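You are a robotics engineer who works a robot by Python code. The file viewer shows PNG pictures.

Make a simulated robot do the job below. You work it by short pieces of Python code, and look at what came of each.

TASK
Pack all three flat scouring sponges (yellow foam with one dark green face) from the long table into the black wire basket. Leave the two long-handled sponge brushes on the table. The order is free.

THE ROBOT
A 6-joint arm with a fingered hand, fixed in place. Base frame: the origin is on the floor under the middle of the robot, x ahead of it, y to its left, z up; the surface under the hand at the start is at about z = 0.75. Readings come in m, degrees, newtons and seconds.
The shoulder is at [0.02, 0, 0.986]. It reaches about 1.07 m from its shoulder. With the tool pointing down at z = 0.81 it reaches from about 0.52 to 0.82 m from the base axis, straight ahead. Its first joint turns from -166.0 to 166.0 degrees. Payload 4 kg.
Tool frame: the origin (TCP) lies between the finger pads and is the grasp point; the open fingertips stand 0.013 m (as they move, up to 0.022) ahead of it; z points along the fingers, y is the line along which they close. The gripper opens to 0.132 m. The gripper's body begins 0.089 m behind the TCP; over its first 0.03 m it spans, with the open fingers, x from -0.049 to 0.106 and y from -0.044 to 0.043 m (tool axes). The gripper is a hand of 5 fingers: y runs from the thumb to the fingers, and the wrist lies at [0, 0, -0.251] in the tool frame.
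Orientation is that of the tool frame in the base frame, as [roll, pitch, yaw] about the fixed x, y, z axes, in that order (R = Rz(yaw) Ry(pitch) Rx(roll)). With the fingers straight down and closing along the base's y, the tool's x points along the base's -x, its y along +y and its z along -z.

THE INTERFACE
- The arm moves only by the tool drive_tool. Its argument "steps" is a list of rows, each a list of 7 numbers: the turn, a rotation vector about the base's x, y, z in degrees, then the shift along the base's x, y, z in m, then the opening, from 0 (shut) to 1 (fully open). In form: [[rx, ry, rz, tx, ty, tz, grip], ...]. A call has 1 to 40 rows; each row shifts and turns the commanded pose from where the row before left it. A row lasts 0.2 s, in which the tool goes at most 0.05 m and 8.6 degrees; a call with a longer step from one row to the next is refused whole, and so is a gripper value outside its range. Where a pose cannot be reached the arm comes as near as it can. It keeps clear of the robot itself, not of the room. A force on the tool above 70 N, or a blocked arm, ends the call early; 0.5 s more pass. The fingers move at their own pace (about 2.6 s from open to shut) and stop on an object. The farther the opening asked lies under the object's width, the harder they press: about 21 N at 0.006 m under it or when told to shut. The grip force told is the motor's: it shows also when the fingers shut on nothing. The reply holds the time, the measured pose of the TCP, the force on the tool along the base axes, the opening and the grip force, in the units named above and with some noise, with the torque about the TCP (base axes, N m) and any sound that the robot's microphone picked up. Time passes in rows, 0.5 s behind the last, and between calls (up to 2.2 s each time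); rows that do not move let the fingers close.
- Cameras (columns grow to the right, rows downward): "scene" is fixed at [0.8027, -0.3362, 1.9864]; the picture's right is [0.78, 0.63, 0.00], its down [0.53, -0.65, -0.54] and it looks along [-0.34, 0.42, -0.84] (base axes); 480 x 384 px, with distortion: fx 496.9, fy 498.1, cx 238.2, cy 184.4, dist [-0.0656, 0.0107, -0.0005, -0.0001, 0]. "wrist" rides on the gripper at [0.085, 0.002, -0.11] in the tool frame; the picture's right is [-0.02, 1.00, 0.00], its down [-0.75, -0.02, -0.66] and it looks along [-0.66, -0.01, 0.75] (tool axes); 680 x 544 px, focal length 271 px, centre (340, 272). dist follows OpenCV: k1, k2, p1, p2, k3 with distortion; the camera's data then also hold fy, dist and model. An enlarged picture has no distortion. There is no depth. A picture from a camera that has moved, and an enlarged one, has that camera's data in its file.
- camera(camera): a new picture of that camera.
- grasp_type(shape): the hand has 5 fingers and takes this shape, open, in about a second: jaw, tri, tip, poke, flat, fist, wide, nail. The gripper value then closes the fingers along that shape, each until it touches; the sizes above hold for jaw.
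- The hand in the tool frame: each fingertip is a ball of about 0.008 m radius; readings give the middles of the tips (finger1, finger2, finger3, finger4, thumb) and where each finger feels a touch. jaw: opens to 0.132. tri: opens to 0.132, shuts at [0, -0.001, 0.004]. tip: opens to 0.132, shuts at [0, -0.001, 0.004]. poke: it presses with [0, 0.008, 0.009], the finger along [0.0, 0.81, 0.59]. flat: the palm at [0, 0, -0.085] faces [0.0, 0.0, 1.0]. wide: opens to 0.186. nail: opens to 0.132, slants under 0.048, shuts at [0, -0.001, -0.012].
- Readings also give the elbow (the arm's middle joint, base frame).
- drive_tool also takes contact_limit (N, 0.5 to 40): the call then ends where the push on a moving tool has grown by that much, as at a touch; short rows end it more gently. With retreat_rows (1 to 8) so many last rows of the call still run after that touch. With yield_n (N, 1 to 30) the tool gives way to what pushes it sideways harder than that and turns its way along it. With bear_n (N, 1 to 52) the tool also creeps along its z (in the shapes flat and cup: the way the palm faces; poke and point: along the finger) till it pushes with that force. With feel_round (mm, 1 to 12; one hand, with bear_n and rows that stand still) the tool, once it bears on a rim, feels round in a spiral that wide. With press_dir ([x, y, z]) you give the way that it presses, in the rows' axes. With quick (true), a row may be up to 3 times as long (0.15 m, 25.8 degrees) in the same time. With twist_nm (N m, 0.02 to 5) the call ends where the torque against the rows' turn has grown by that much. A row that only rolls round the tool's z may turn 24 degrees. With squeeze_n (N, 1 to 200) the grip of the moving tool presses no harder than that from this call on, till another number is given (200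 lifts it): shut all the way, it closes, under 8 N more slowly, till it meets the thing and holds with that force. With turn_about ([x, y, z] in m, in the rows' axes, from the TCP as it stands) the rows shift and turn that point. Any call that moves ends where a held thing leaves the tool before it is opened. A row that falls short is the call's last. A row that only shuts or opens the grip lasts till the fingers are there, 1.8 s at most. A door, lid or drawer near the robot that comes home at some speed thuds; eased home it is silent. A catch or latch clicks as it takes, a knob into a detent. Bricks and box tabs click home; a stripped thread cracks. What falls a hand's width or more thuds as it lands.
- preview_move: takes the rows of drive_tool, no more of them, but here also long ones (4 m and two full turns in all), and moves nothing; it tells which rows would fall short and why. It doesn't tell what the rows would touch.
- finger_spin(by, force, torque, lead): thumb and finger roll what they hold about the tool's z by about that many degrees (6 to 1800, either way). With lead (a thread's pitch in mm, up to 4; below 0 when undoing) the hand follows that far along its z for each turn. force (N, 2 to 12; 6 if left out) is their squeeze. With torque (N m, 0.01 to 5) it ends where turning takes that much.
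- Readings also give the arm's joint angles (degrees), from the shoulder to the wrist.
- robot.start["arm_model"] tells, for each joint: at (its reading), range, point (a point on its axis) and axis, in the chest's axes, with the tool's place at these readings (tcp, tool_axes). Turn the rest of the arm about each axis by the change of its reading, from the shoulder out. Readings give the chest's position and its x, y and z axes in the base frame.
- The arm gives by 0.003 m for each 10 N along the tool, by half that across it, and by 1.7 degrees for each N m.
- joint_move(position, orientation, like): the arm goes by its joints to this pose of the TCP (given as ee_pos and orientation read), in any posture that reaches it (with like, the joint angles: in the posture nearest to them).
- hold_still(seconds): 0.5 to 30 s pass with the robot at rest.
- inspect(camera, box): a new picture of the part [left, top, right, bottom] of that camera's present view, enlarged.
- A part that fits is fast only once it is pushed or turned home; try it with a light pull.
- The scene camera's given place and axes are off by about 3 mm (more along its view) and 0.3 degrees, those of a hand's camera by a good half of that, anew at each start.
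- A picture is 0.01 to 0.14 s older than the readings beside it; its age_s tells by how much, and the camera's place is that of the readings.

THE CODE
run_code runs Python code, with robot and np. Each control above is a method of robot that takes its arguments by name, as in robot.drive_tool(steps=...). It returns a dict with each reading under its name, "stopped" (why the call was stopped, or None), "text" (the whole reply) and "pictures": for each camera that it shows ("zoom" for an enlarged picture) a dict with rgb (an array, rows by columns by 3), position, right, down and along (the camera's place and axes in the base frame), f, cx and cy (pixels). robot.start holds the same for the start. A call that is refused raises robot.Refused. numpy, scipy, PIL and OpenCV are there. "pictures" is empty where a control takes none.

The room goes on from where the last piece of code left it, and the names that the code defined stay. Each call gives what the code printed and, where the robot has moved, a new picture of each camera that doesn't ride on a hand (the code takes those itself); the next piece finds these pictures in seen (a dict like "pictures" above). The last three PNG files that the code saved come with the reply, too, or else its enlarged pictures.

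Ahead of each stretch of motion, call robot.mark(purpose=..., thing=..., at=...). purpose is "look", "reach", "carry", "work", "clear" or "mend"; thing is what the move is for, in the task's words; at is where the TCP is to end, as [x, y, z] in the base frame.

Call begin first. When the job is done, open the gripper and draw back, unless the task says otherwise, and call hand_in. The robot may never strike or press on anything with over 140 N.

Request:
begin()

```text
The code runs in /workdir/runs/start0.
time_s: 0.0
ee_pos: [0.5151, 0.1854, 1.0317]
orientation: [180.0, 0.0, 179.9]
wrist_force: [-0.6, 0.3, -0.3]
wrist_torque: [0.03, 0.01, -0.03]
grip_width: 0.1316
finger_force: 0.1
shape: jaw
fingertips: [[0.0346, 0.0736, 0.0053], [0.0115, 0.0738, 0.0056], [-0.0118, 0.0739, 0.0058], [-0.0349, 0.0741, 0.0054], [0.0006, -0.0757, 0.0031]]
joint angles: [-20.6, 19.3, 0.0, 96.2, 0.0, 64.4, -69.4]
elbow: [0.1965, 0.0663, 1.4]
chest position: [-0.0001, 0.0001, 0.9851]
chest axes: [[1.0, 0.0, 0.0], [0.0, 1.0, 0.0], [0.0, 0.0, 1.0]]
at 0 s; pictures: scene
```

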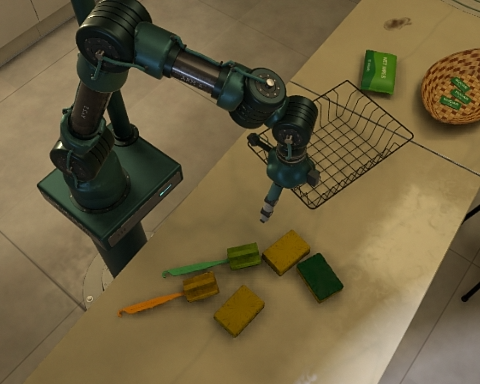

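```python
from PIL import Image
print(robot.start.keys())
print(robot.start['arm_model'])
r=robot.inspect(camera='scene',box=[190,210,370,354]); z1=r['pictures']['zoom']
Image.fromarray(z1['rgb']).save('z1.png')
print({k:v for k,v in z1.items() if k!='rgb'}, z1['rgb'].shape)
r=robot.inspect(camera='scene',box=[235,65,425,217]); z2=r['pictures']['zoom']
Image.fromarray(z2['rgb']).save('z2.png')
r=robot.camera(camera='wrist'); w0=r['pictures']['wrist']
Image.fromarray(w0['rgb']).save('w0.png')
print({k:v for k,v in w0.items() if k!='rgb'})
s0=robot.start['pictures']['scene']
print({k:v for k,v in s0.items() if k!='rgb'})
```

```text
dict_keys(['stopped', 'text', 'time_s', 'ee_pos', 'orientation', 'wrist_force', 'wrist_torque', 'grip_width', 'finger_force', 'shape', 'fingertips', 'joint angles', 'elbow', 'chest position', 'chest axes', 'pictures', 'arm_model'])
{'at': [-20.56, 19.31, 0.0, 96.24, -0.04, 64.45, -69.41], 'range': [[-164.0, 164.0], [-84.0, 118.0], [0.0, 0.0], [2.0, 147.0], [-84.0, 84.0], [-115.0, 115.0], [-172.0, 172.0]], 'point': [[0.02, 0.0, -0.1761], [0.02, 0.0, 0.0], [0.0622, 0.0158, 0.1287], [0.1964, 0.0662, 0.4158], [0.4435, 0.1588, 0.3344], [0.5145, 0.1855, 0.2981], [0.5145, 0.1855, 0.2281]], 'axis': [[0.0, 0.0, -1.0], [-0.3511, 0.9363, 0.0], [0.0, 0.0, 0.0], [-0.3511, 0.9363, 0.0], [-0.4039, -0.1514, -0.9022], [-0.3516, 0.9361, 0.0003], [-0.0001, 0.0002, -1.0]], 'slides': [False, False, False, False, False, False, False], 'tcp': [0.5145, 0.1856, 0.0467], 'tool_axes': [[-1.0, 0.0, 0.0001], [0.0, 1.0, 0.0002], [-0.0001, 0.0002, -1.0]]}
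{'position': array([ 0.8027, -0.3362,  1.9864]), 'right': array([0.7785, 0.6276, 0.    ]), 'down': array([ 0.5276, -0.6545, -0.5416]), 'along': array([-0.3399,  0.4217, -0.8406]), 'f': 1308.9, 'cx': 128.1, 'cy': -67.5, 'age_s': 0.028} (384, 480, 3)
{'position': array([0.4304, 0.189 , 1.1426]), 'right': array([2.050e-02, 9.998e-01, 3.000e-04]), 'down': array([ 0.7528, -0.0156,  0.658 ]), 'along': array([ 0.658 , -0.0133, -0.753 ]), 'f': 270.8, 'cx': 340.0, 'cy': 272.0, 'age_s': 0.029}
{'position': array([ 0.8027, -0.3362,  1.9864]), 'right': array([0.7785, 0.6276, 0.    ]), 'down': array([ 0.5276, -0.6545, -0.5416]), 'along': array([-0.3399,  0.4217, -0.8406]), 'f': 496.9, 'cx': 238.2, 'cy': 184.4, 'fy': 498.1, 'dist': array([-0.0656,  0.0107, -0.0005, -0.0001,  0.    ]), 'model': 'radial', 'age_s': 0.028}
at 0 s; pictures: z1.png, z2.png, w0.png
```

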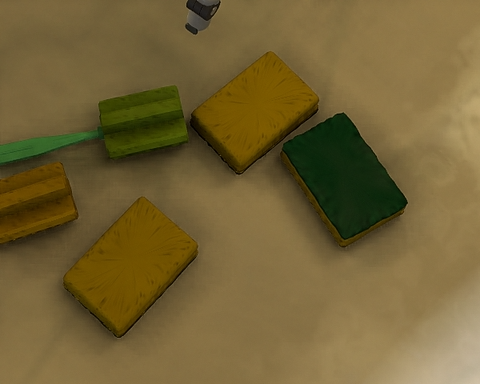

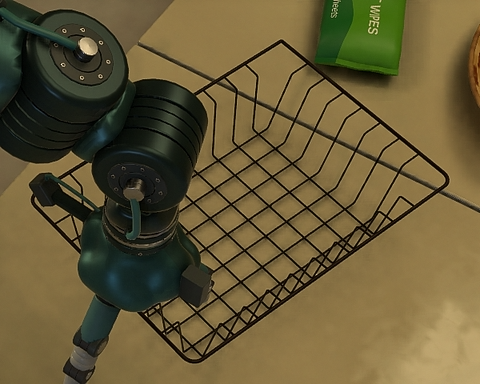

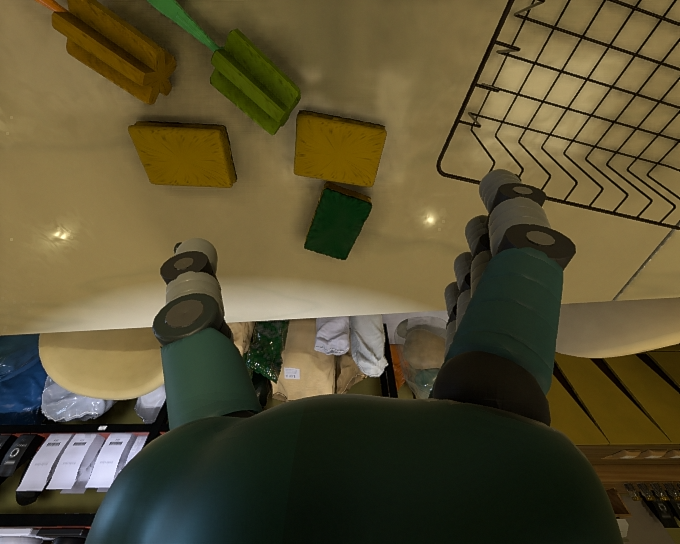

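```python
import cv2
def zoom(cam,box,name,scale=2):
    r=robot.inspect(camera=cam,box=box); z=r['pictures']['zoom']
    im=Image.fromarray(z['rgb']); im=im.resize((im.width*scale,im.height*scale),Image.LANCZOS)
    a=np.asarray(im).astype(float); a=(255*(a/255)**0.7).astype(np.uint8)
    Image.fromarray(a).save(name); z['scale']=scale
    print(name,z['rgb'].shape,z['f'],z['cx'],z['cy'])
    return z
za=zoom('scene',[250,220,355,304],'za.png')
zb=zoom('wrist',[265,95,475,263],'zb.png')
zc=zoom('wrist',[100,65,270,201],'zc.png')
```

```text
za.png (384, 480, 3) 2251.8 -53.5 -161.2
zb.png (544, 680, 3) 877.0 242.9 573.1
zc.png (544, 680, 3) 1083.4 960.0 828.0
at 0 s; pictures: za.png, zb.png, zc.png
```

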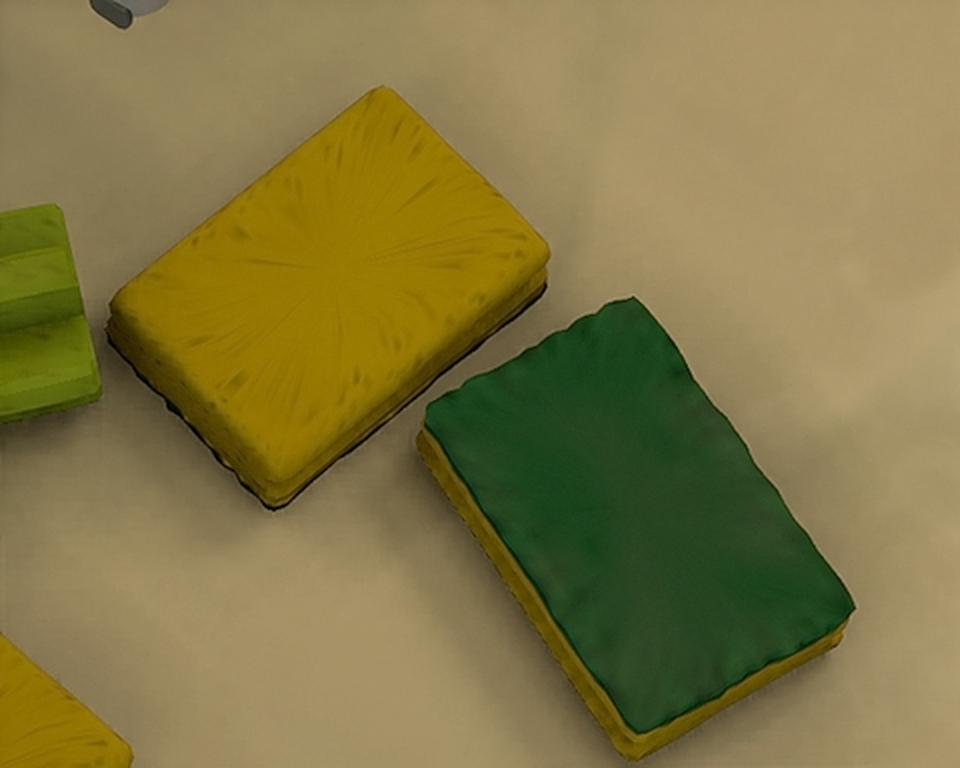

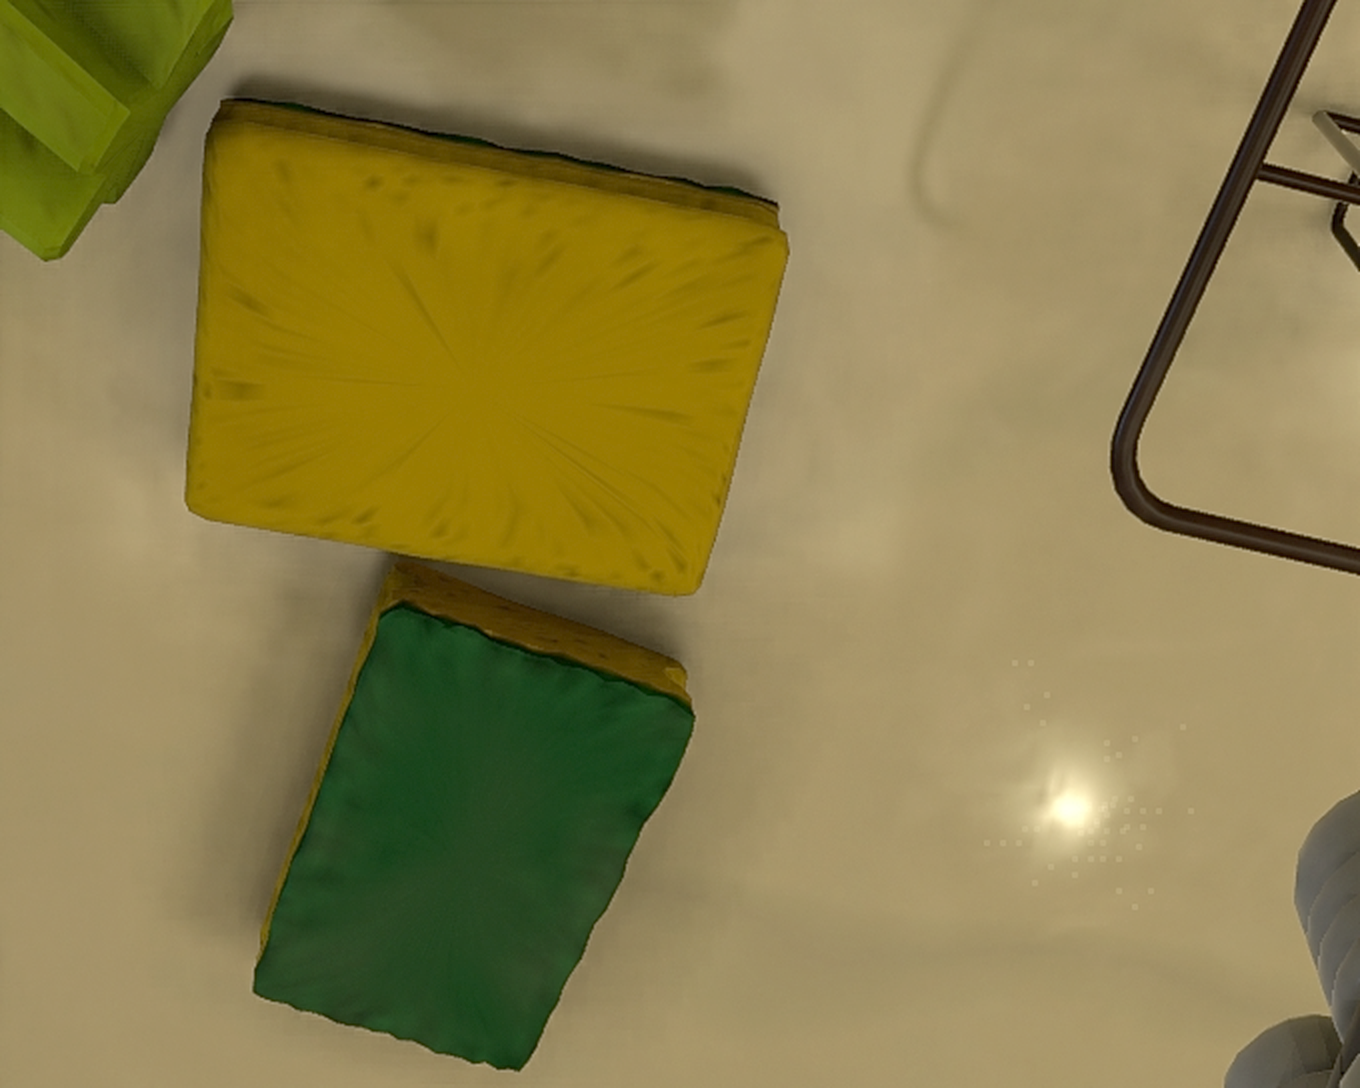

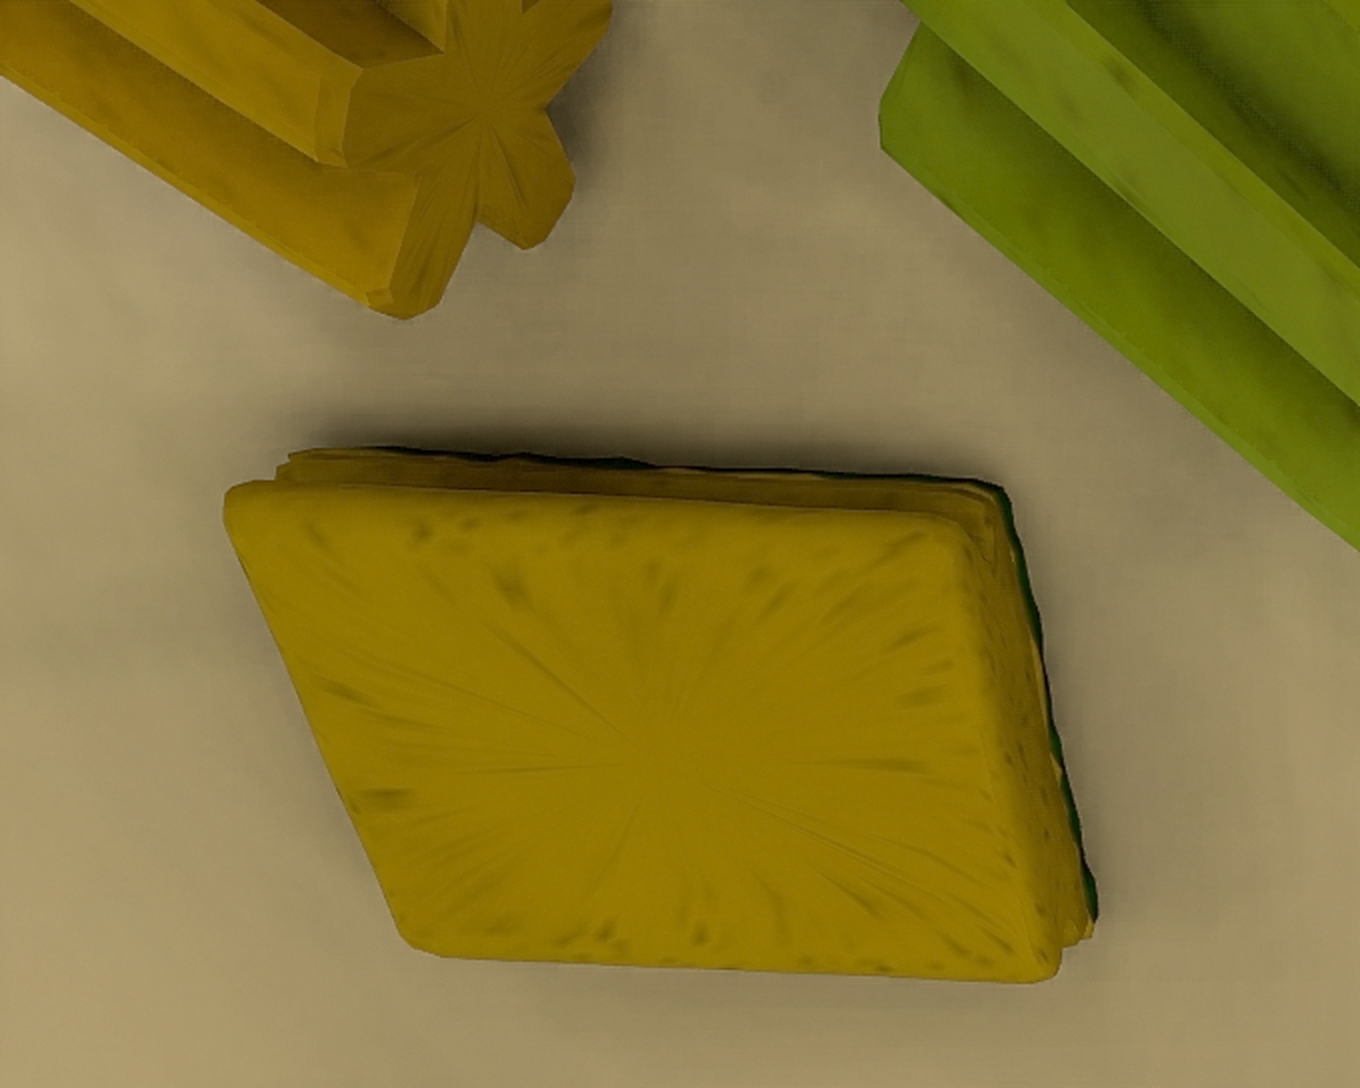

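```python
zd=zoom('scene',[175,240,300,340],'zd.png')
ze=zoom('wrist',[420,0,680,240],'ze.png')
zf=zoom('scene',[240,70,420,214],'zf.png',scale=3)
```

```text
zd.png (384, 480, 3) 1890.3 242.5 -211.2
ze.png (544, 680, 3) 613.9 -90.7 616.5
zf.png (384, 480, 3) 1309.0 -4.8 304.7
at 0 s; pictures: zd.png, ze.png, zf.png
```

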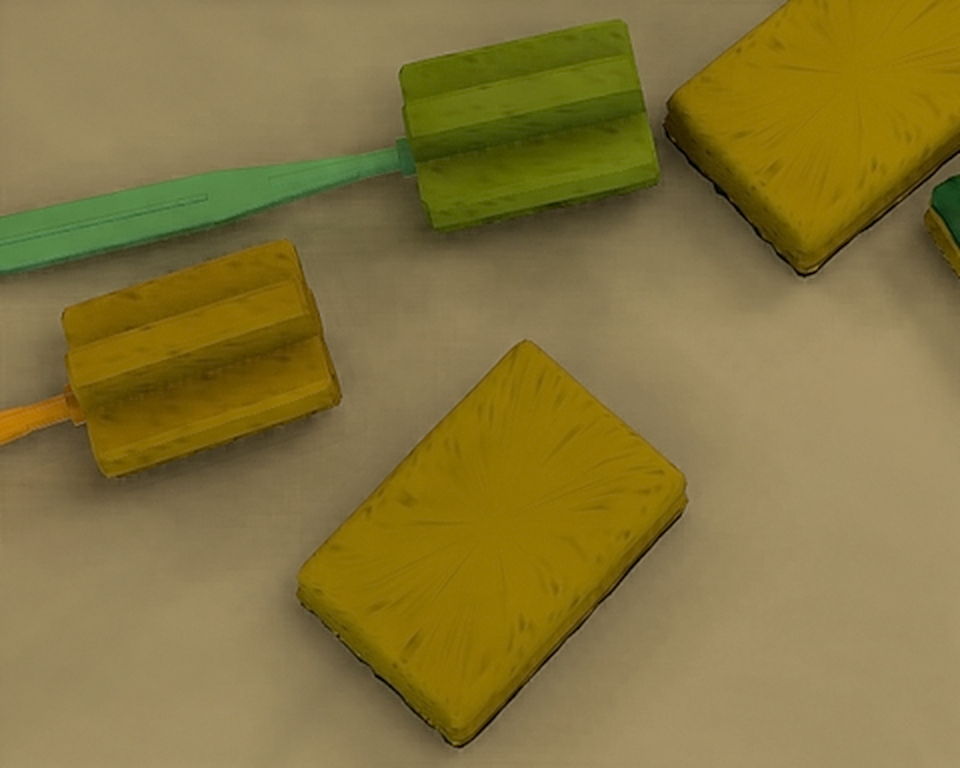

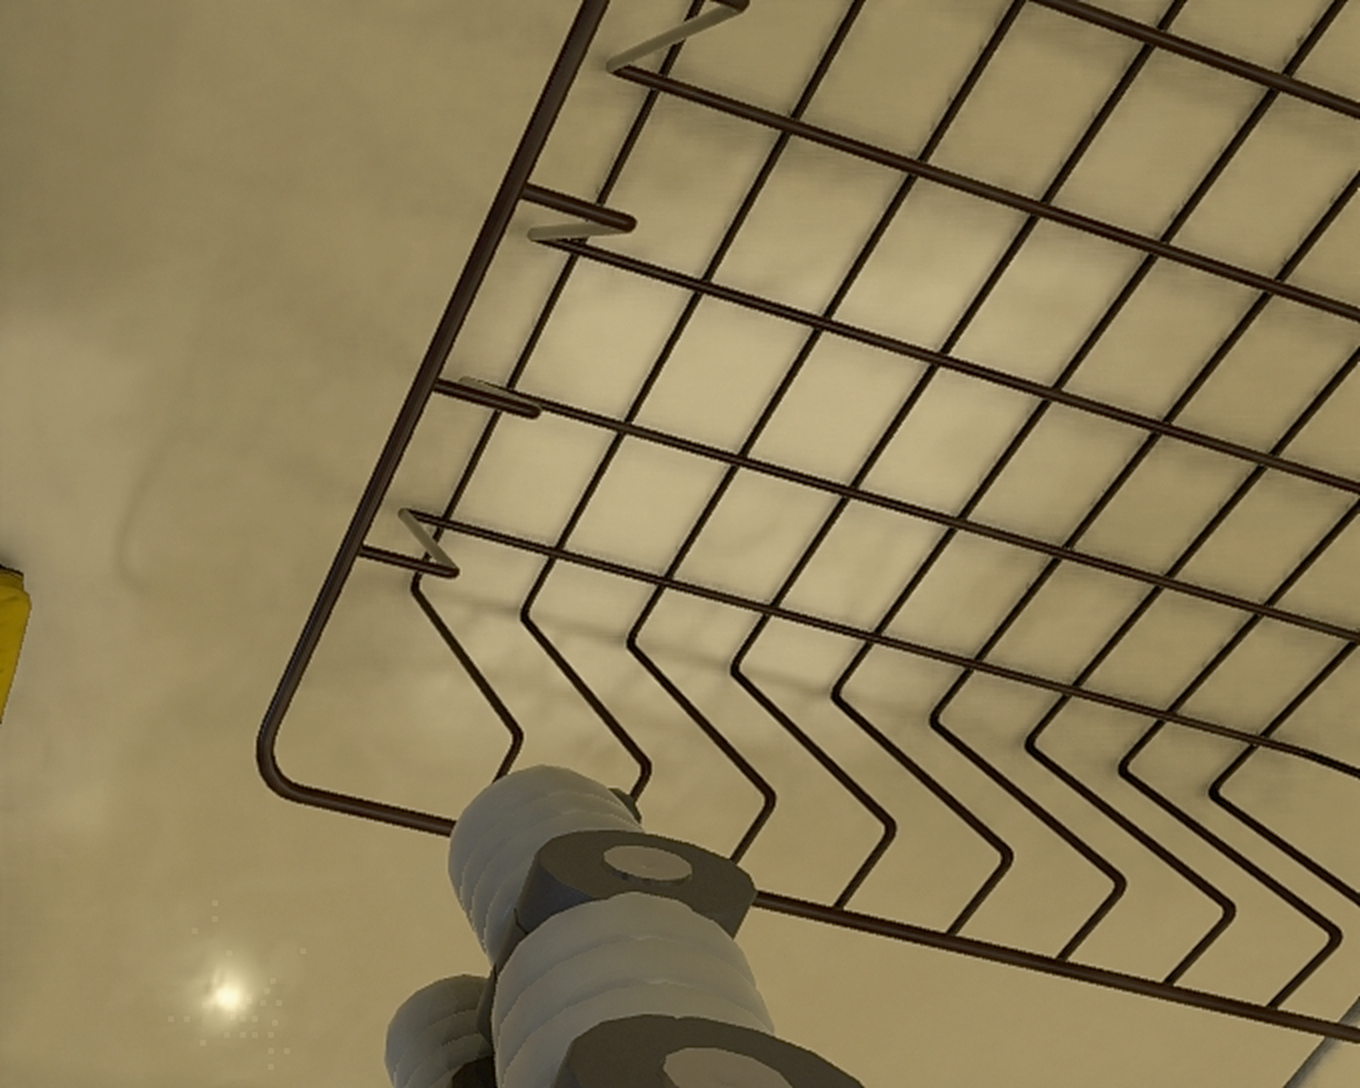

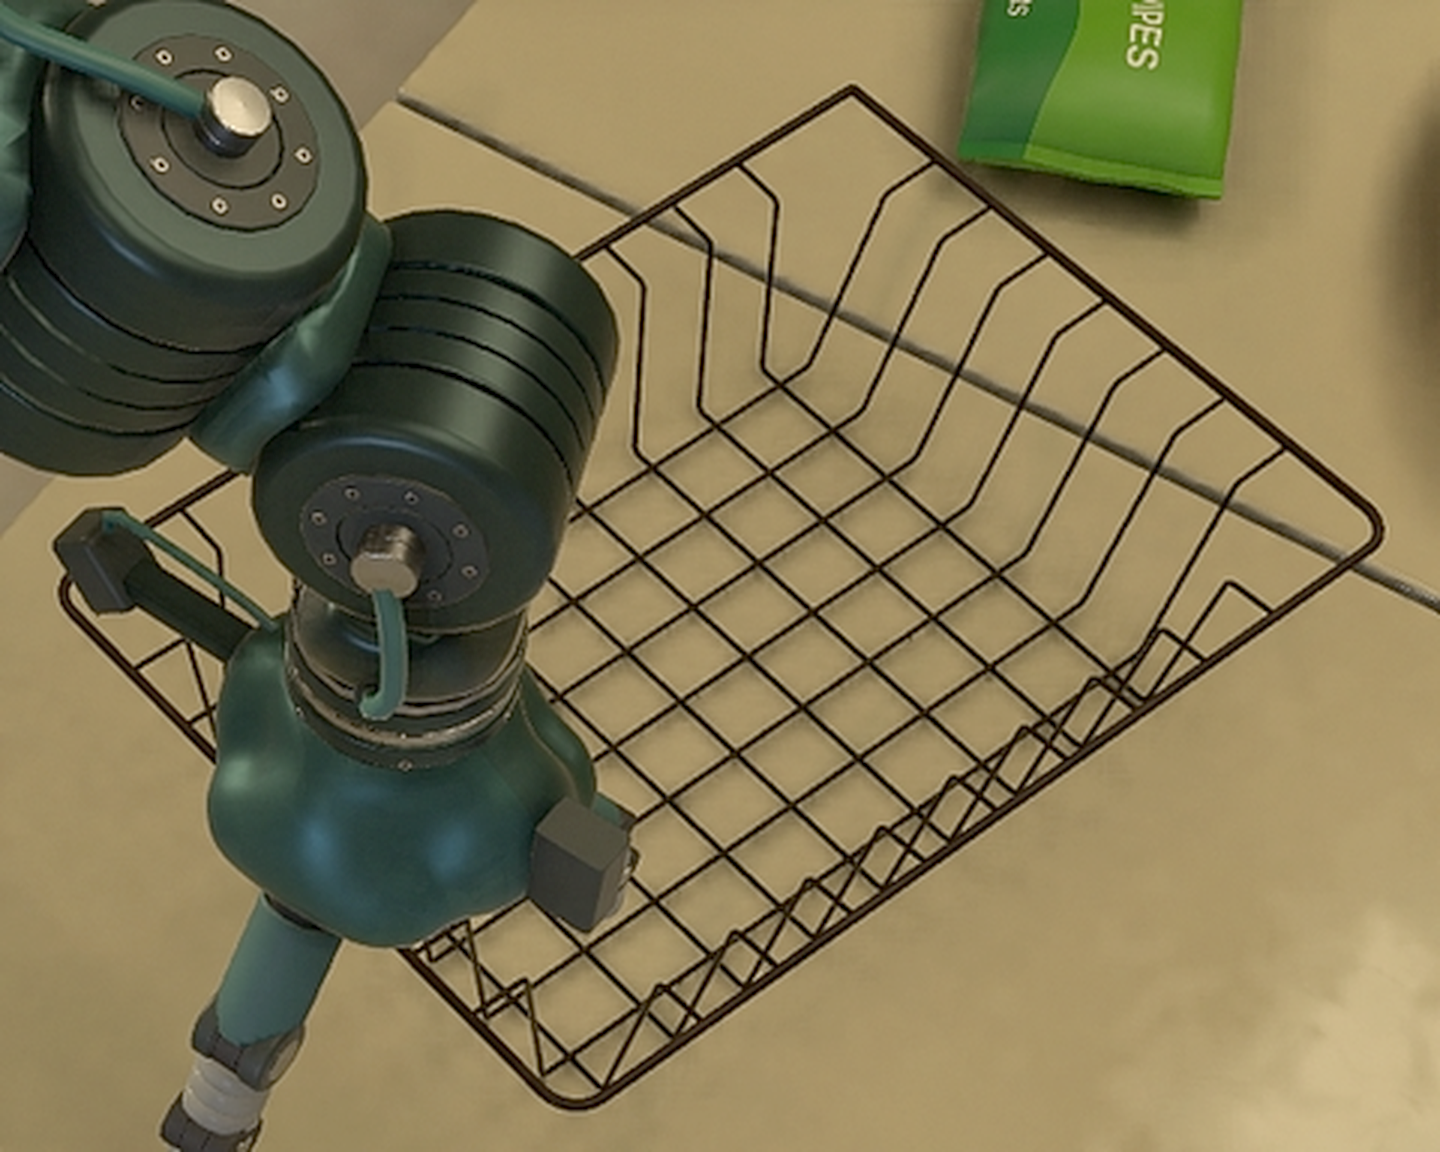

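```python
np.set_printoptions(precision=4,suppress=True)
def ray(z,uv):
    s=z.get('scale',1)
    u=(uv[0]+0.5)/s-0.5; v=(uv[1]+0.5)/s-0.5
    if 'dist' in z and z['dist'] is not None:
        K=np.array([[z['f'],0,z['cx']],[0,z['fy'],z['cy']],[0,0,1]])
        x,y=cv2.undistortPoints(np.array([[[u,v]]],float),K,np.array(z['dist'])).ravel()
    else:
        x=(u-z['cx'])/z['f']; y=(v-z['cy'])/z['f']
    d=np.array(z['along'])+x*np.array(z['right'])+y*np.array(z['down'])
    return np.array(z['position']),d/np.linalg.norm(d)
def onz(z,uv,h):
    p,d=ray(z,uv); return p+d*(h-p[2])/d[2]
def tri(*obs):
    A=np.zeros((3,3));b=np.zeros(3);rs=[]
    for z,uv in obs:
        p,d=ray(z,uv);M=np.eye(3)-np.outer(d,d);A+=M;b+=M@p;rs.append((p,M))
    X=np.linalg.solve(A,b)
    return X,round(float(max(np.linalg.norm(M@(X-p)) for p,M in rs)),4)
def proj(z,P):
    q=np.array(P)-z['position'];x=q@z['right']/(q@z['along']);y=q@z['down']/(q@z['along'])
    s=z.get('scale',1)
    return ((z['cx']+z['f']*x+0.5)*s-0.5,(z['cy']+z['f']*y+0.5)*s-0.5)
print('green sponge')
for a,b in [((426,408),(385,607)),((634,297),(695,712)),((856,607),(522,1071)),((640,736),(252,992))]:
    print(tri((za,a),(zb,b)))
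print('yellow A')
for a,b in [((108,302),(207,125)),((383,84),(790,238)),((553,252),(698,598)),((275,484),(184,515))]:
    print(tri((za,a),(zb,b)))
print('centre',tri((za,(333,272)),(zb,(478,390))))
print('A bottom',tri((za,(108,335)),(zb,(222,99))))
print('yellow B')
for a,b in [((295,580),(220,483)),((527,338),(962,520)),((689,478),(1060,983)),((457,724),(410,955))]:
    print(tri((zd,a),(zc,b)))
print('centre',tri((zd,(490,525)),(zc,(662,765))))
print('basket corner',tri((zf,(578,1106)),(ze,(272,785))))
print('basket bottom', tri((zf,(571,1058)),(ze,(447,523))), tri((zf,(585,949)),(ze,(624,428))))
print('rim', tri((zf,(603,1088)),(ze,(470,832))))
```

```text
green sponge
(array([0.5912, 0.1661, 0.7851]), 0.0025)
(array([0.6183, 0.2341, 0.782 ]), 0.0023)
(array([0.7202, 0.1941, 0.7824]), 0.0018)
(array([0.6937, 0.1254, 0.7816]), 0.0016)
yellow A
(array([0.4998, 0.1378, 0.7822]), 0.001)
(array([0.5208, 0.2456, 0.7826]), 0.0016)
(array([0.5918, 0.2326, 0.7806]), 0.0015)
(array([0.5712, 0.1236, 0.7802]), 0.0007)
centre (array([0.5461, 0.1858, 0.7845]), 0.0009)
A bottom (array([0.5002, 0.1381, 0.7591]), 0.0014)
yellow B
(array([ 0.5081, -0.0704,  0.7775]), 0.0007)
(array([0.5153, 0.0412, 0.7786]), 0.0009)
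(array([0.5879, 0.0361, 0.7808]), 0.0005)
(array([ 0.5798, -0.0742,  0.7819]), 0.0001)
centre (array([ 0.5481, -0.0174,  0.7833]), 0.0004)
basket corner (array([0.5449, 0.2957, 0.8529]), 0.0013)
basket bottom (array([0.51  , 0.363 , 0.7582]), 0.0019) (array([0.4883, 0.4029, 0.76  ]), 0.0028)
rim (array([0.5487, 0.3215, 0.8624]), 0.0163)
at 0 s; pictures: none, as the robot has not moved
```

```python
rim=[onz(zf,p,0.853) for p in [(577,1120),(1398,530),(853,88),(50,592)]]
print(np.array(rim))
bot=[onz(zf,p,0.757) for p in [(571,1058),(1115,675),(783,386)]]
print(np.array(bot))
print('bottom bends',np.array([onz(zf,p,0.757) for p in [(763,367),(808,368),(1080,607),(636,450),(548,1073),(603,1087)]]))
print('bends wrist',np.array([onz(ze,p,0.757) for p in [(415,590),(1213,793),(403,513),(612,67)]]))
print('upper bends',tri((zf,(660,987)),(ze,(520,738))),tri((zf,(737,933)),(ze,(648,768))),tri((zf,(527,981)),(ze,(456,572))))
print('green brush',np.array([onz(zd,p,0.79) for p in [(400,68),(622,20),(660,180),(436,232)]]))
print('orange brush',np.array([onz(zd,p,0.79) for p in [(63,312),(290,240),(341,402),(108,476)]]))
print(tri((zd,(341,402)),(zc,(405,318))), tri((zd,(436,232)),(zc,(882,140))), tri((zd,(660,180)),(zb,(50,260))))
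# top view
def topview(z,h,name,x0=0.25,x1=0.85,y0=-0.3,y1=0.75,res=1000):
    xs=np.arange(x1,x0,-1/res); ys=np.arange(y1,y0,-1/res)
    X,Y=np.meshgrid(xs,ys,indexing='ij')
    Q=np.stack([X,Y,np.full_like(X,h)],-1)-z['position']
    d=Q@z['along'];x=Q@z['right']/d;y=Q@z['down']/d
    fy=z.get('fy',z['f'])
    if 'dist' in z:
        k=z['dist'];r2=x*x+y*y;f=1+k[0]*r2+k[1]*r2*r2
        x,y=x*f+2*k[2]*x*y+k[3]*(r2+2*x*x),y*f+k[2]*(r2+2*y*y)+2*k[3]*x*y
    im=cv2.remap(z['rgb'],(z['cx']+z['f']*x).astype(np.float32),(z['cy']+fy*y).astype(np.float32),cv2.INTER_CUBIC)
    im=(255*(im/255.)**0.7).astype(np.uint8).copy()
    for gx in np.arange(np.ceil(x0*10)/10,x1,0.1):
        r=int((x1-gx)*res);cv2.line(im,(0,r),(im.shape[1],r),(255,255,255),1);cv2.putText(im,'%.1f'%gx,(2,r-2),0,0.4,(255,0,0))
    for gy in np.arange(np.ceil(y0*10)/10,y1,0.1):
        c=int((y1-gy)*res);cv2.line(im,(c,0),(c,im.shape[0]),(255,255,255),1);cv2.putText(im,'%.1f'%gy,(c+2,12),0,0.4,(255,0,0))
    Image.fromarray(im).save(name);return im
topview(s0,0.782,'t0.png');topview(w0,0.782,'t1.png');
```

```text
[[0.5479 0.2924 0.853 ]
 [0.6417 0.6878 0.853 ]
 [0.367  0.7527 0.853 ]
 [0.2748 0.3553 0.853 ]]
[[0.51   0.3659 0.757 ]
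 [0.5767 0.6413 0.757 ]
 [0.3973 0.6843 0.757 ]]
bottom bends [[0.3855 0.6877 0.757 ]
 [0.4001 0.6988 0.757 ]
 [0.5493 0.6617 0.757 ]
 [0.3694 0.6186 0.757 ]
 [0.507  0.3554 0.757 ]
 [0.5259 0.363  0.757 ]]
bends wrist [[0.5264 0.3577 0.757 ]
 [0.5908 0.6287 0.757 ]
 [0.5069 0.3486 0.757 ]
 [0.4181 0.3701 0.757 ]]
upper bends (array([0.5384, 0.3568, 0.8435]), 0.0019) (array([0.5468, 0.3923, 0.8417]), 0.0024) (array([0.5017, 0.3292, 0.845 ]), 0.002)
green brush [[0.4229 0.0877 0.79  ]
 [0.4716 0.1507 0.79  ]
 [0.5188 0.111  0.79  ]
 [0.4712 0.0483 0.79  ]]
orange brush [[ 0.3922 -0.0522  0.79  ]
 [ 0.4346  0.0151  0.79  ]
 [ 0.4849 -0.0179  0.79  ]
 [ 0.4419 -0.0849  0.79  ]]
(array([ 0.4851, -0.0201,  0.7963]), 0.0015) (array([0.468 , 0.0486, 0.786 ]), 0.0023) (array([0.5188, 0.1084, 0.7946]), 0.0014)
at 0 s; pictures: t0.png, t1.png
```

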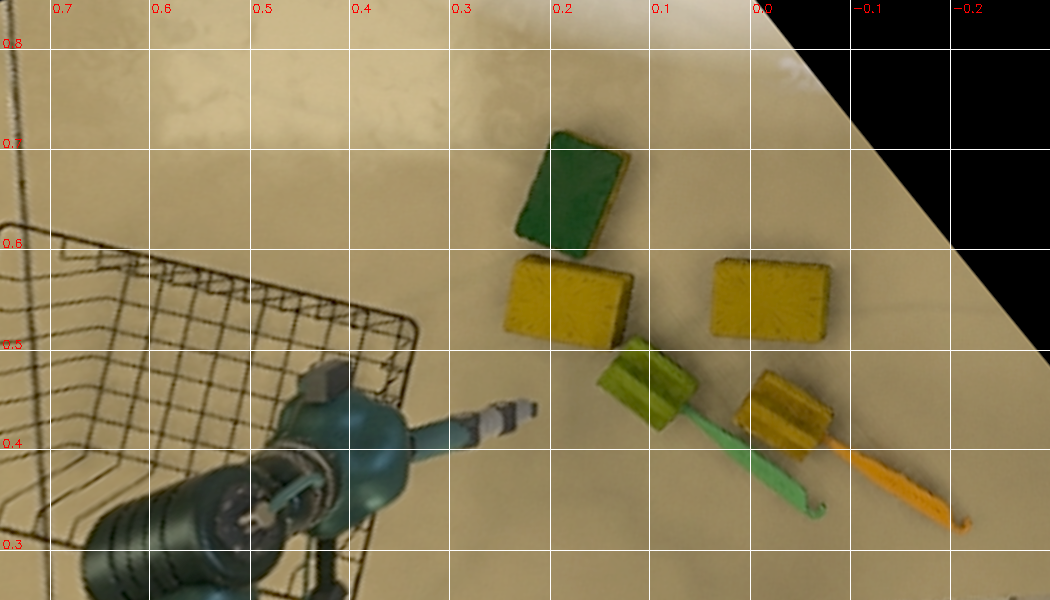

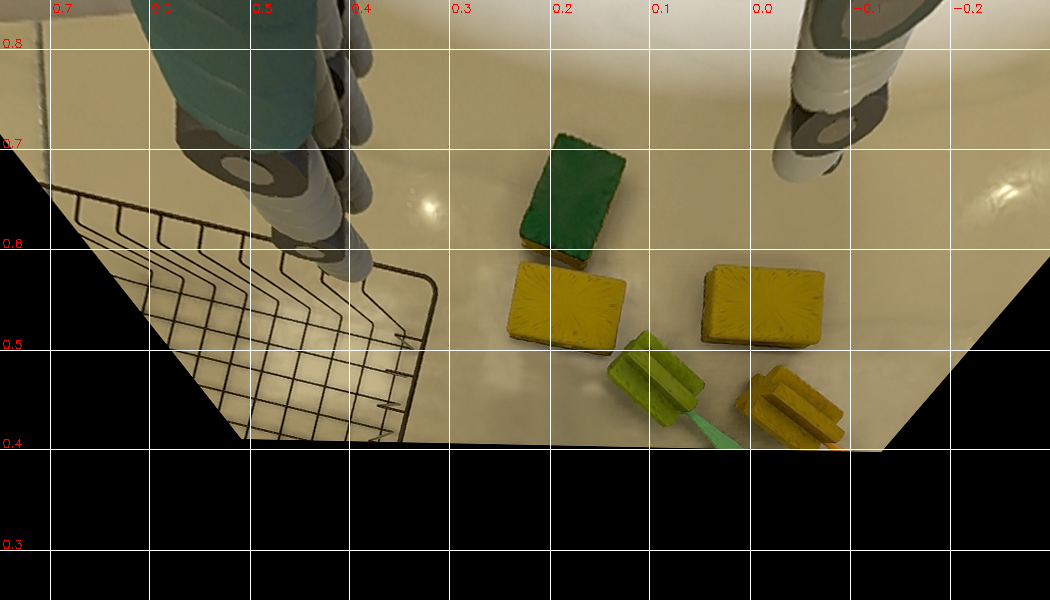

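```python
from scipy.spatial.transform import Rotation as Rot
from scipy.interpolate import BSpline
state=dict(r=robot.start,g=1.0)
def Rth(th): return Rot.from_euler('xyz',[180,0,th+90],degrees=True)
def cur():
    r=state['r'];return np.array(r['ee_pos']),Rot.from_euler('xyz',r['orientation'],degrees=True)
def plan(ctrl,th,g=None,vmax=0.042,turn=(0.0,1.0),gr=(0.0,1.0),nmin=3):
    p0,R0=cur();g0=state['g'];g=g0 if g is None else g
    C=np.vstack([p0]+[np.array(c,float) for c in ctrl]);k=min(2,len(C)-1)
    t=np.r_[[0]*k,np.linspace(0,1,len(C)-k+1),[1]*k]
    P=BSpline(t,C,k)(np.linspace(0,1,600));S=np.r_[0,np.cumsum(np.linalg.norm(np.diff(P,axis=0),axis=1))]
    rv=(Rth(th)*R0.inv()).as_rotvec(degrees=True)
    for n in range(nmin,41):
        tt=(np.arange(n)+0.5)/n
        w=np.sin(np.pi/2*np.clip(np.minimum(tt,1-tt)/0.25,0,1));s=np.r_[0,np.cumsum(w)]/w.sum()
        Q=np.stack([np.interp(s*S[-1],S,P[:,i]) for i in range(3)],1)
        a=np.clip((s-turn[0])/(turn[1]-turn[0]),0,1); a=0.5*a+0.5*a*a*(3-2*a)
        b=np.clip((s-gr[0])/(gr[1]-gr[0]),0,1)
        dQ=np.diff(Q,axis=0);dA=np.diff(a)[:,None]*rv
        if np.linalg.norm(dQ,axis=1).max()<=vmax and np.linalg.norm(dA,axis=1).max()<=8.3: break
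    return np.c_[dA,dQ,g0+(g-g0)*b[1:]].tolist(),Q
def show(r):
    for k in ['stopped','time_s','ee_pos','orientation','wrist_force','grip_width','finger_force','fingertips','joint angles']:
        print(k,r.get(k))
def go(rows,**kw):
    r=robot.drive_tool(steps=rows,**kw);state['r']=r;state['g']=rows[-1][6];print(r['text']);return r
bc=np.mean(rim,axis=0)[:2];ua=np.radians(76.8);U=np.array([np.cos(ua),np.sin(ua)]);V=np.array([np.sin(ua),-np.cos(ua)])
def bk(u,v,z): return np.r_[bc+u*U+v*V,z]
G=np.array([0.6558,0.180]);A=np.array([0.546,0.185]);B=np.array([0.548,-0.017])
seq=[(np.r_[G,0.78],68.5),(np.r_[G,0.93],68.5),(bk(0.09,0,0.93),76.8),(bk(0.09,0,0.785),76.8),(bk(0.09,0,0.93),76.8),(np.r_[A,0.93],-11),(np.r_[A,0.78],-11),(np.r_[A,0.93],-11),(bk(-0.02,0,0.93),76.8),(bk(-0.02,0,0.785),76.8),(bk(-0.02,0,0.93),76.8),(np.r_[B,0.93],86),(np.r_[B,0.775],86),(np.r_[B,0.93],86),(bk(-0.1,0,0.93),-13.2),(bk(-0.1,0,0.785),-13.2)]
p,R=cur();rows=[]
for q,th in seq:
    rows.append(list((Rth(th)*R.inv()).as_rotvec(degrees=True))+list(q-p)+[1.0]);p=q;R=Rth(th)
print(bc, np.linalg.norm(np.array(rows)[:,3:6],axis=1).sum())
print(robot.preview_move(steps=rows)['text'])
```

```text
[0.4579 0.5221] 3.9831610772151134
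every row is in reach
fingertips at the last pose, as now bent (base frame): [[0.514, 0.442, 0.781], [0.509, 0.42, 0.781], [0.504, 0.396, 0.781], [0.499, 0.374, 0.781], [0.36, 0.442, 0.783]]
at 0 s; pictures: scene
```

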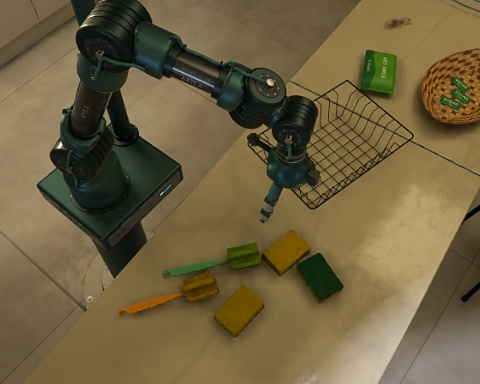

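```python
robot.mark(purpose='reach',thing='flat scouring sponge (green face up)',at=[*G,0.781])
rows,Q=plan([np.r_[G,0.94],np.r_[G,0.835]],68.5,g=0.77)
print(len(rows))
r=go(rows)
def wpic(name,pts=()):
    w=robot.camera(camera='wrist')['pictures']['wrist'];w['scale']=2
    im=cv2.resize(w['rgb'],None,fx=2,fy=2,interpolation=cv2.INTER_CUBIC);im=(255*(im/255.)**0.7).astype(np.uint8).copy()
    for P in pts:
        u,v=proj(w,P);cv2.circle(im,(int(round(u)),int(round(v))),3,(255,0,0),-1)
    Image.fromarray(im).save(name);return w
def rect(c,th,z=0.782,L=0.111,W=0.074):
    a=np.radians(th);s=np.array([np.cos(a),np.sin(a)]);l=np.array([-s[1],s[0]])
    return [np.r_[c+i*s*W/2+j*l*L/2,z] for i in(-1,1) for j in (-1,1)]+[np.r_[c,z]]
w1=wpic('w1.png',rect(G,68.5)+rect(A,-11))
```

```text
8
time_s: 2.1
ee_pos: [0.6553, 0.1828, 0.8339]
orientation: [-179.9, -0.2, 158.5]
wrist_force: [0.1, 0.2, 0.5]
wrist_torque: [-0.03, 0.04, 0.0]
grip_width: 0.104
finger_force: 1.7
shape: jaw
fingertips: [[0.0347, 0.0581, 0.0046], [0.0119, 0.0587, 0.0054], [-0.0122, 0.0588, 0.0047], [-0.0353, 0.0593, 0.006], [-0.0002, -0.0623, 0.0038]]
joint angles: [-16.0, 45.9, 0.0, 81.9, -0.1, 52.4, -52.4]
elbow: [0.3604, 0.0964, 1.2737]
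joints allow a turn about the tool's z of: [220.0, -120.0]
chest position: [-0.0001, 0.0001, 0.9851]
chest axes: [[1.0, 0.0, 0.0], [0.0, 1.0, 0.0], [0.0, 0.0, 1.0]]
at 2 s; pictures: scene, w1.png
```

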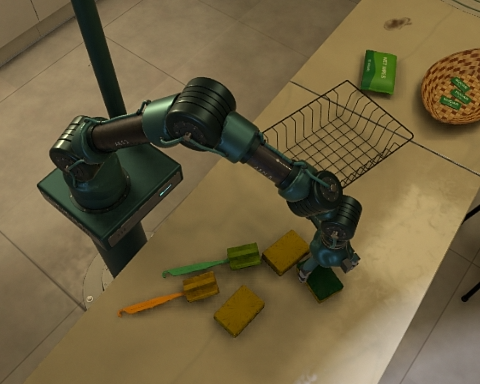

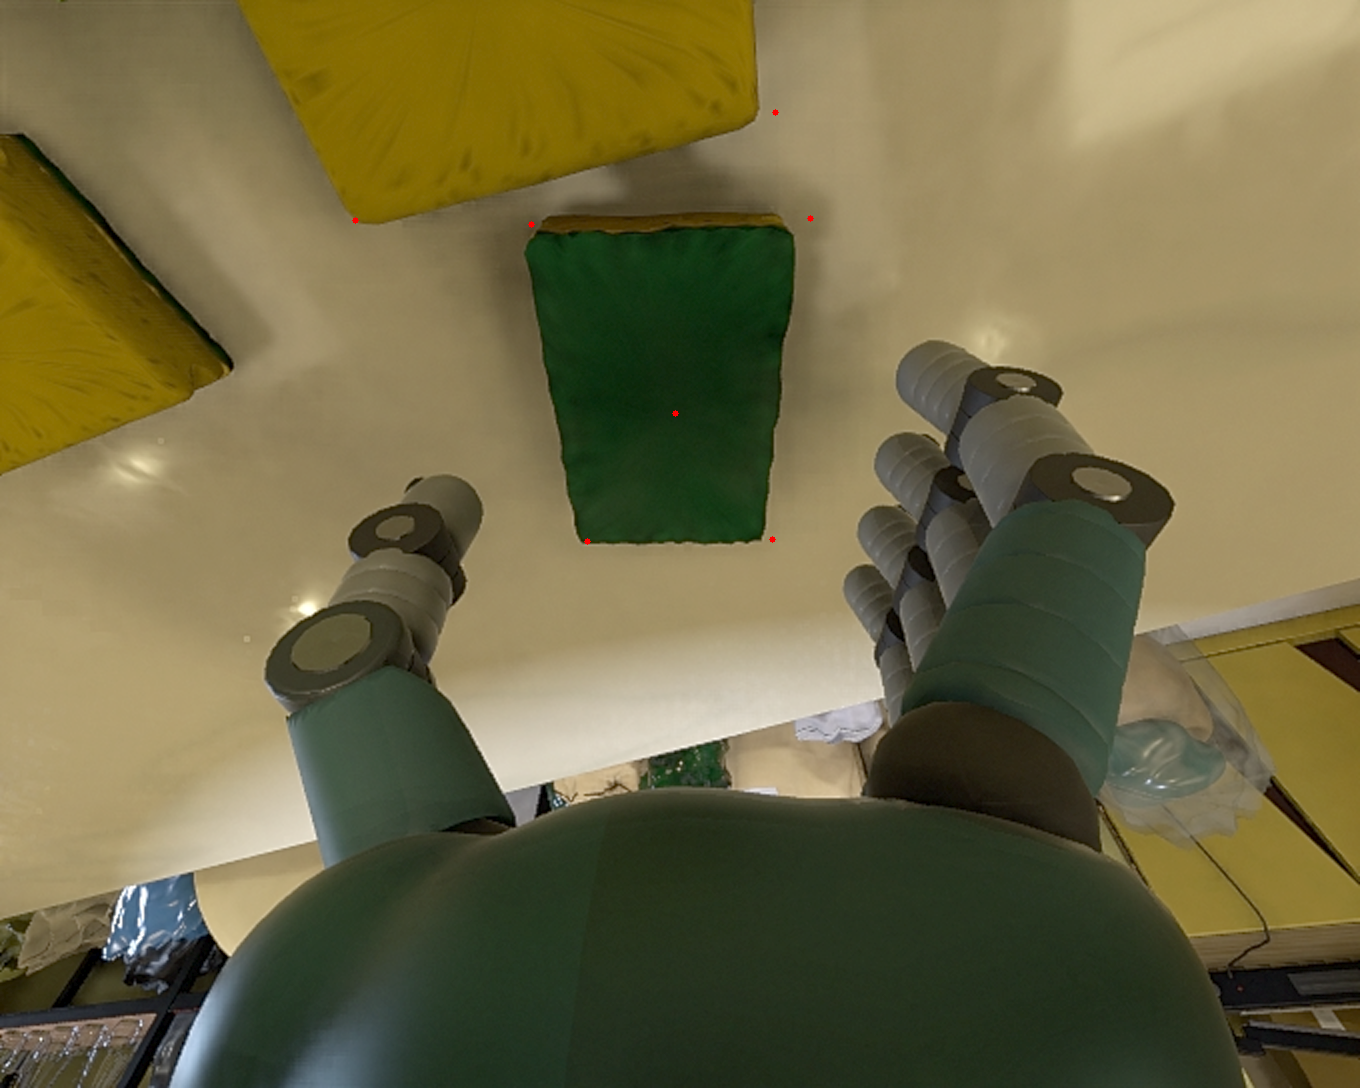

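```python
print(w1['position'],w1['age_s'])
cs=[]
for a,b,c in [((426,408),(385,607),(526,238)),((634,297),(695,712),(795,226)),((856,607),(522,1071),(764,541)),((640,736),(252,992),(581,544))]:
    print(tri((za,a),(zb,b),(w1,c)),tri((zb,b),(w1,c)),onz(w1,c,0.781));cs.append(onz(w1,c,0.781))
print(np.mean(cs,0))
print(tri((zb,(698,598)),(w1,(760,122))),tri((zb,(184,515)),(w1,(358,228))))
print(tri((zc,(1097,922)),(w1,(233,368))),tri((zc,(1003,487)),(w1,(22,134))))
zg=zoom('scene',[240,70,420,214],'zg.png',scale=3)
```

```text
[0.5783 0.2148 0.9465] 0.036
(array([0.5916, 0.1654, 0.7865]), 0.0027) (array([0.5925, 0.1631, 0.7797]), 0.0009) [0.5929 0.1627 0.781 ]
(array([0.618 , 0.2326, 0.7832]), 0.0032) (array([0.6188, 0.2318, 0.7785]), 0.0007) [0.6182 0.2308 0.781 ]
(array([0.7197, 0.1929, 0.7837]), 0.0026) (array([0.7099, 0.1926, 0.7942]), 0.0004) [0.7218 0.1907 0.781 ]
(array([0.6932, 0.1246, 0.7834]), 0.0021) (array([0.6906, 0.1248, 0.7857]), 0.0009) [0.695  0.1219 0.781 ]
[0.657  0.1765 0.781 ]
(array([0.5941, 0.2308, 0.7735]), 0.0015) (array([0.5726, 0.1217, 0.7779]), 0.0013)
(array([0.5885, 0.0341, 0.7557]), 0.0017) (array([0.5168, 0.0375, 0.7537]), 0.0015)
zg.png (384, 480, 3) 1309.0 -4.8 304.7
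at 2 s; pictures: zg.png
```

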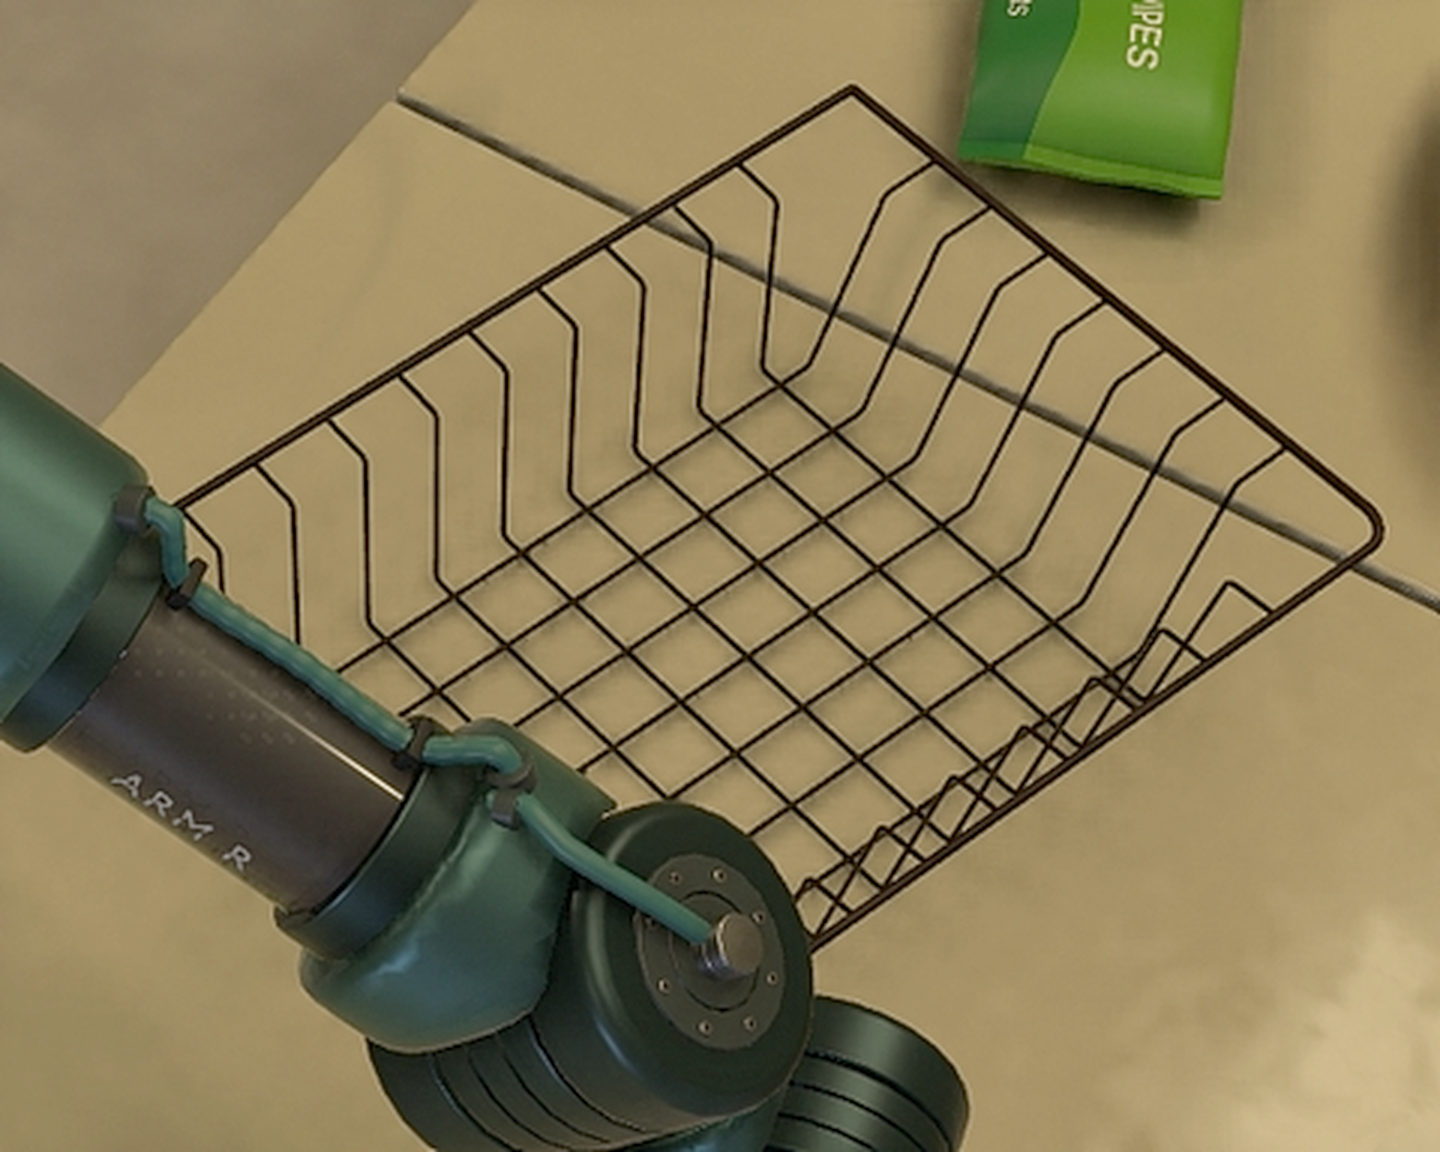

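```python
state['p']=np.r_[G,0.835];state['R']=Rth(68.5)
def cur(): return state['p'].copy(),state['R']
def go(rows,**kw):
    r=robot.drive_tool(steps=rows,**kw);state['r']=r;state['g']=rows[-1][6];print(r['text'])
    if r['stopped']:
        state['p']=np.array(r['ee_pos']);state['R']=Rot.from_euler('xyz',r['orientation'],degrees=True)
    else:
        for w in rows:
            state['p']=state['p']+np.array(w[3:6]);state['R']=Rot.from_rotvec(w[:3],degrees=True)*state['R']
    print('commanded',state['p']);return r
G=np.array([0.6565,0.178])
robot.mark(purpose='reach',thing='flat scouring sponge (green face up)',at=[*G,0.772])
rows,Q=plan([np.r_[G,0.80],np.r_[G,0.772]],68.5,vmax=0.022)
rows+= [[0,0,0,0,0,0,0.0]]
r=go(rows,squeeze_n=10)
w2=wpic('w2.png')
```

```text
time_s: 5.7
ee_pos: [0.6557, 0.1784, 0.7734]
orientation: [-180.0, -0.3, 158.5]
wrist_force: [0.1, 0.3, 1.4]
wrist_torque: [-0.01, -0.04, -0.02]
grip_width: 0.0609
finger_force: 0.1
shape: jaw
fingertips: [[0.0347, 0.0339, 0.0062], [0.0117, 0.0345, 0.0056], [-0.0123, 0.0343, 0.0062], [-0.0351, 0.0341, 0.0066], [-0.0003, -0.0461, 0.0028]]
joint angles: [-15.6, 50.5, 0.0, 83.6, -0.1, 46.1, -52.8]
elbow: [0.3835, 0.1008, 1.2419]
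joints allow a turn about the tool's z of: [220.0, -120.0]
chest position: [-0.0001, 0.0001, 0.9851]
chest axes: [[1.0, 0.0, 0.0], [0.0, 1.0, 0.0], [0.0, 0.0, 1.0]]
commanded [0.6565 0.178  0.772 ]
at 6 s; pictures: scene, w2.png
```

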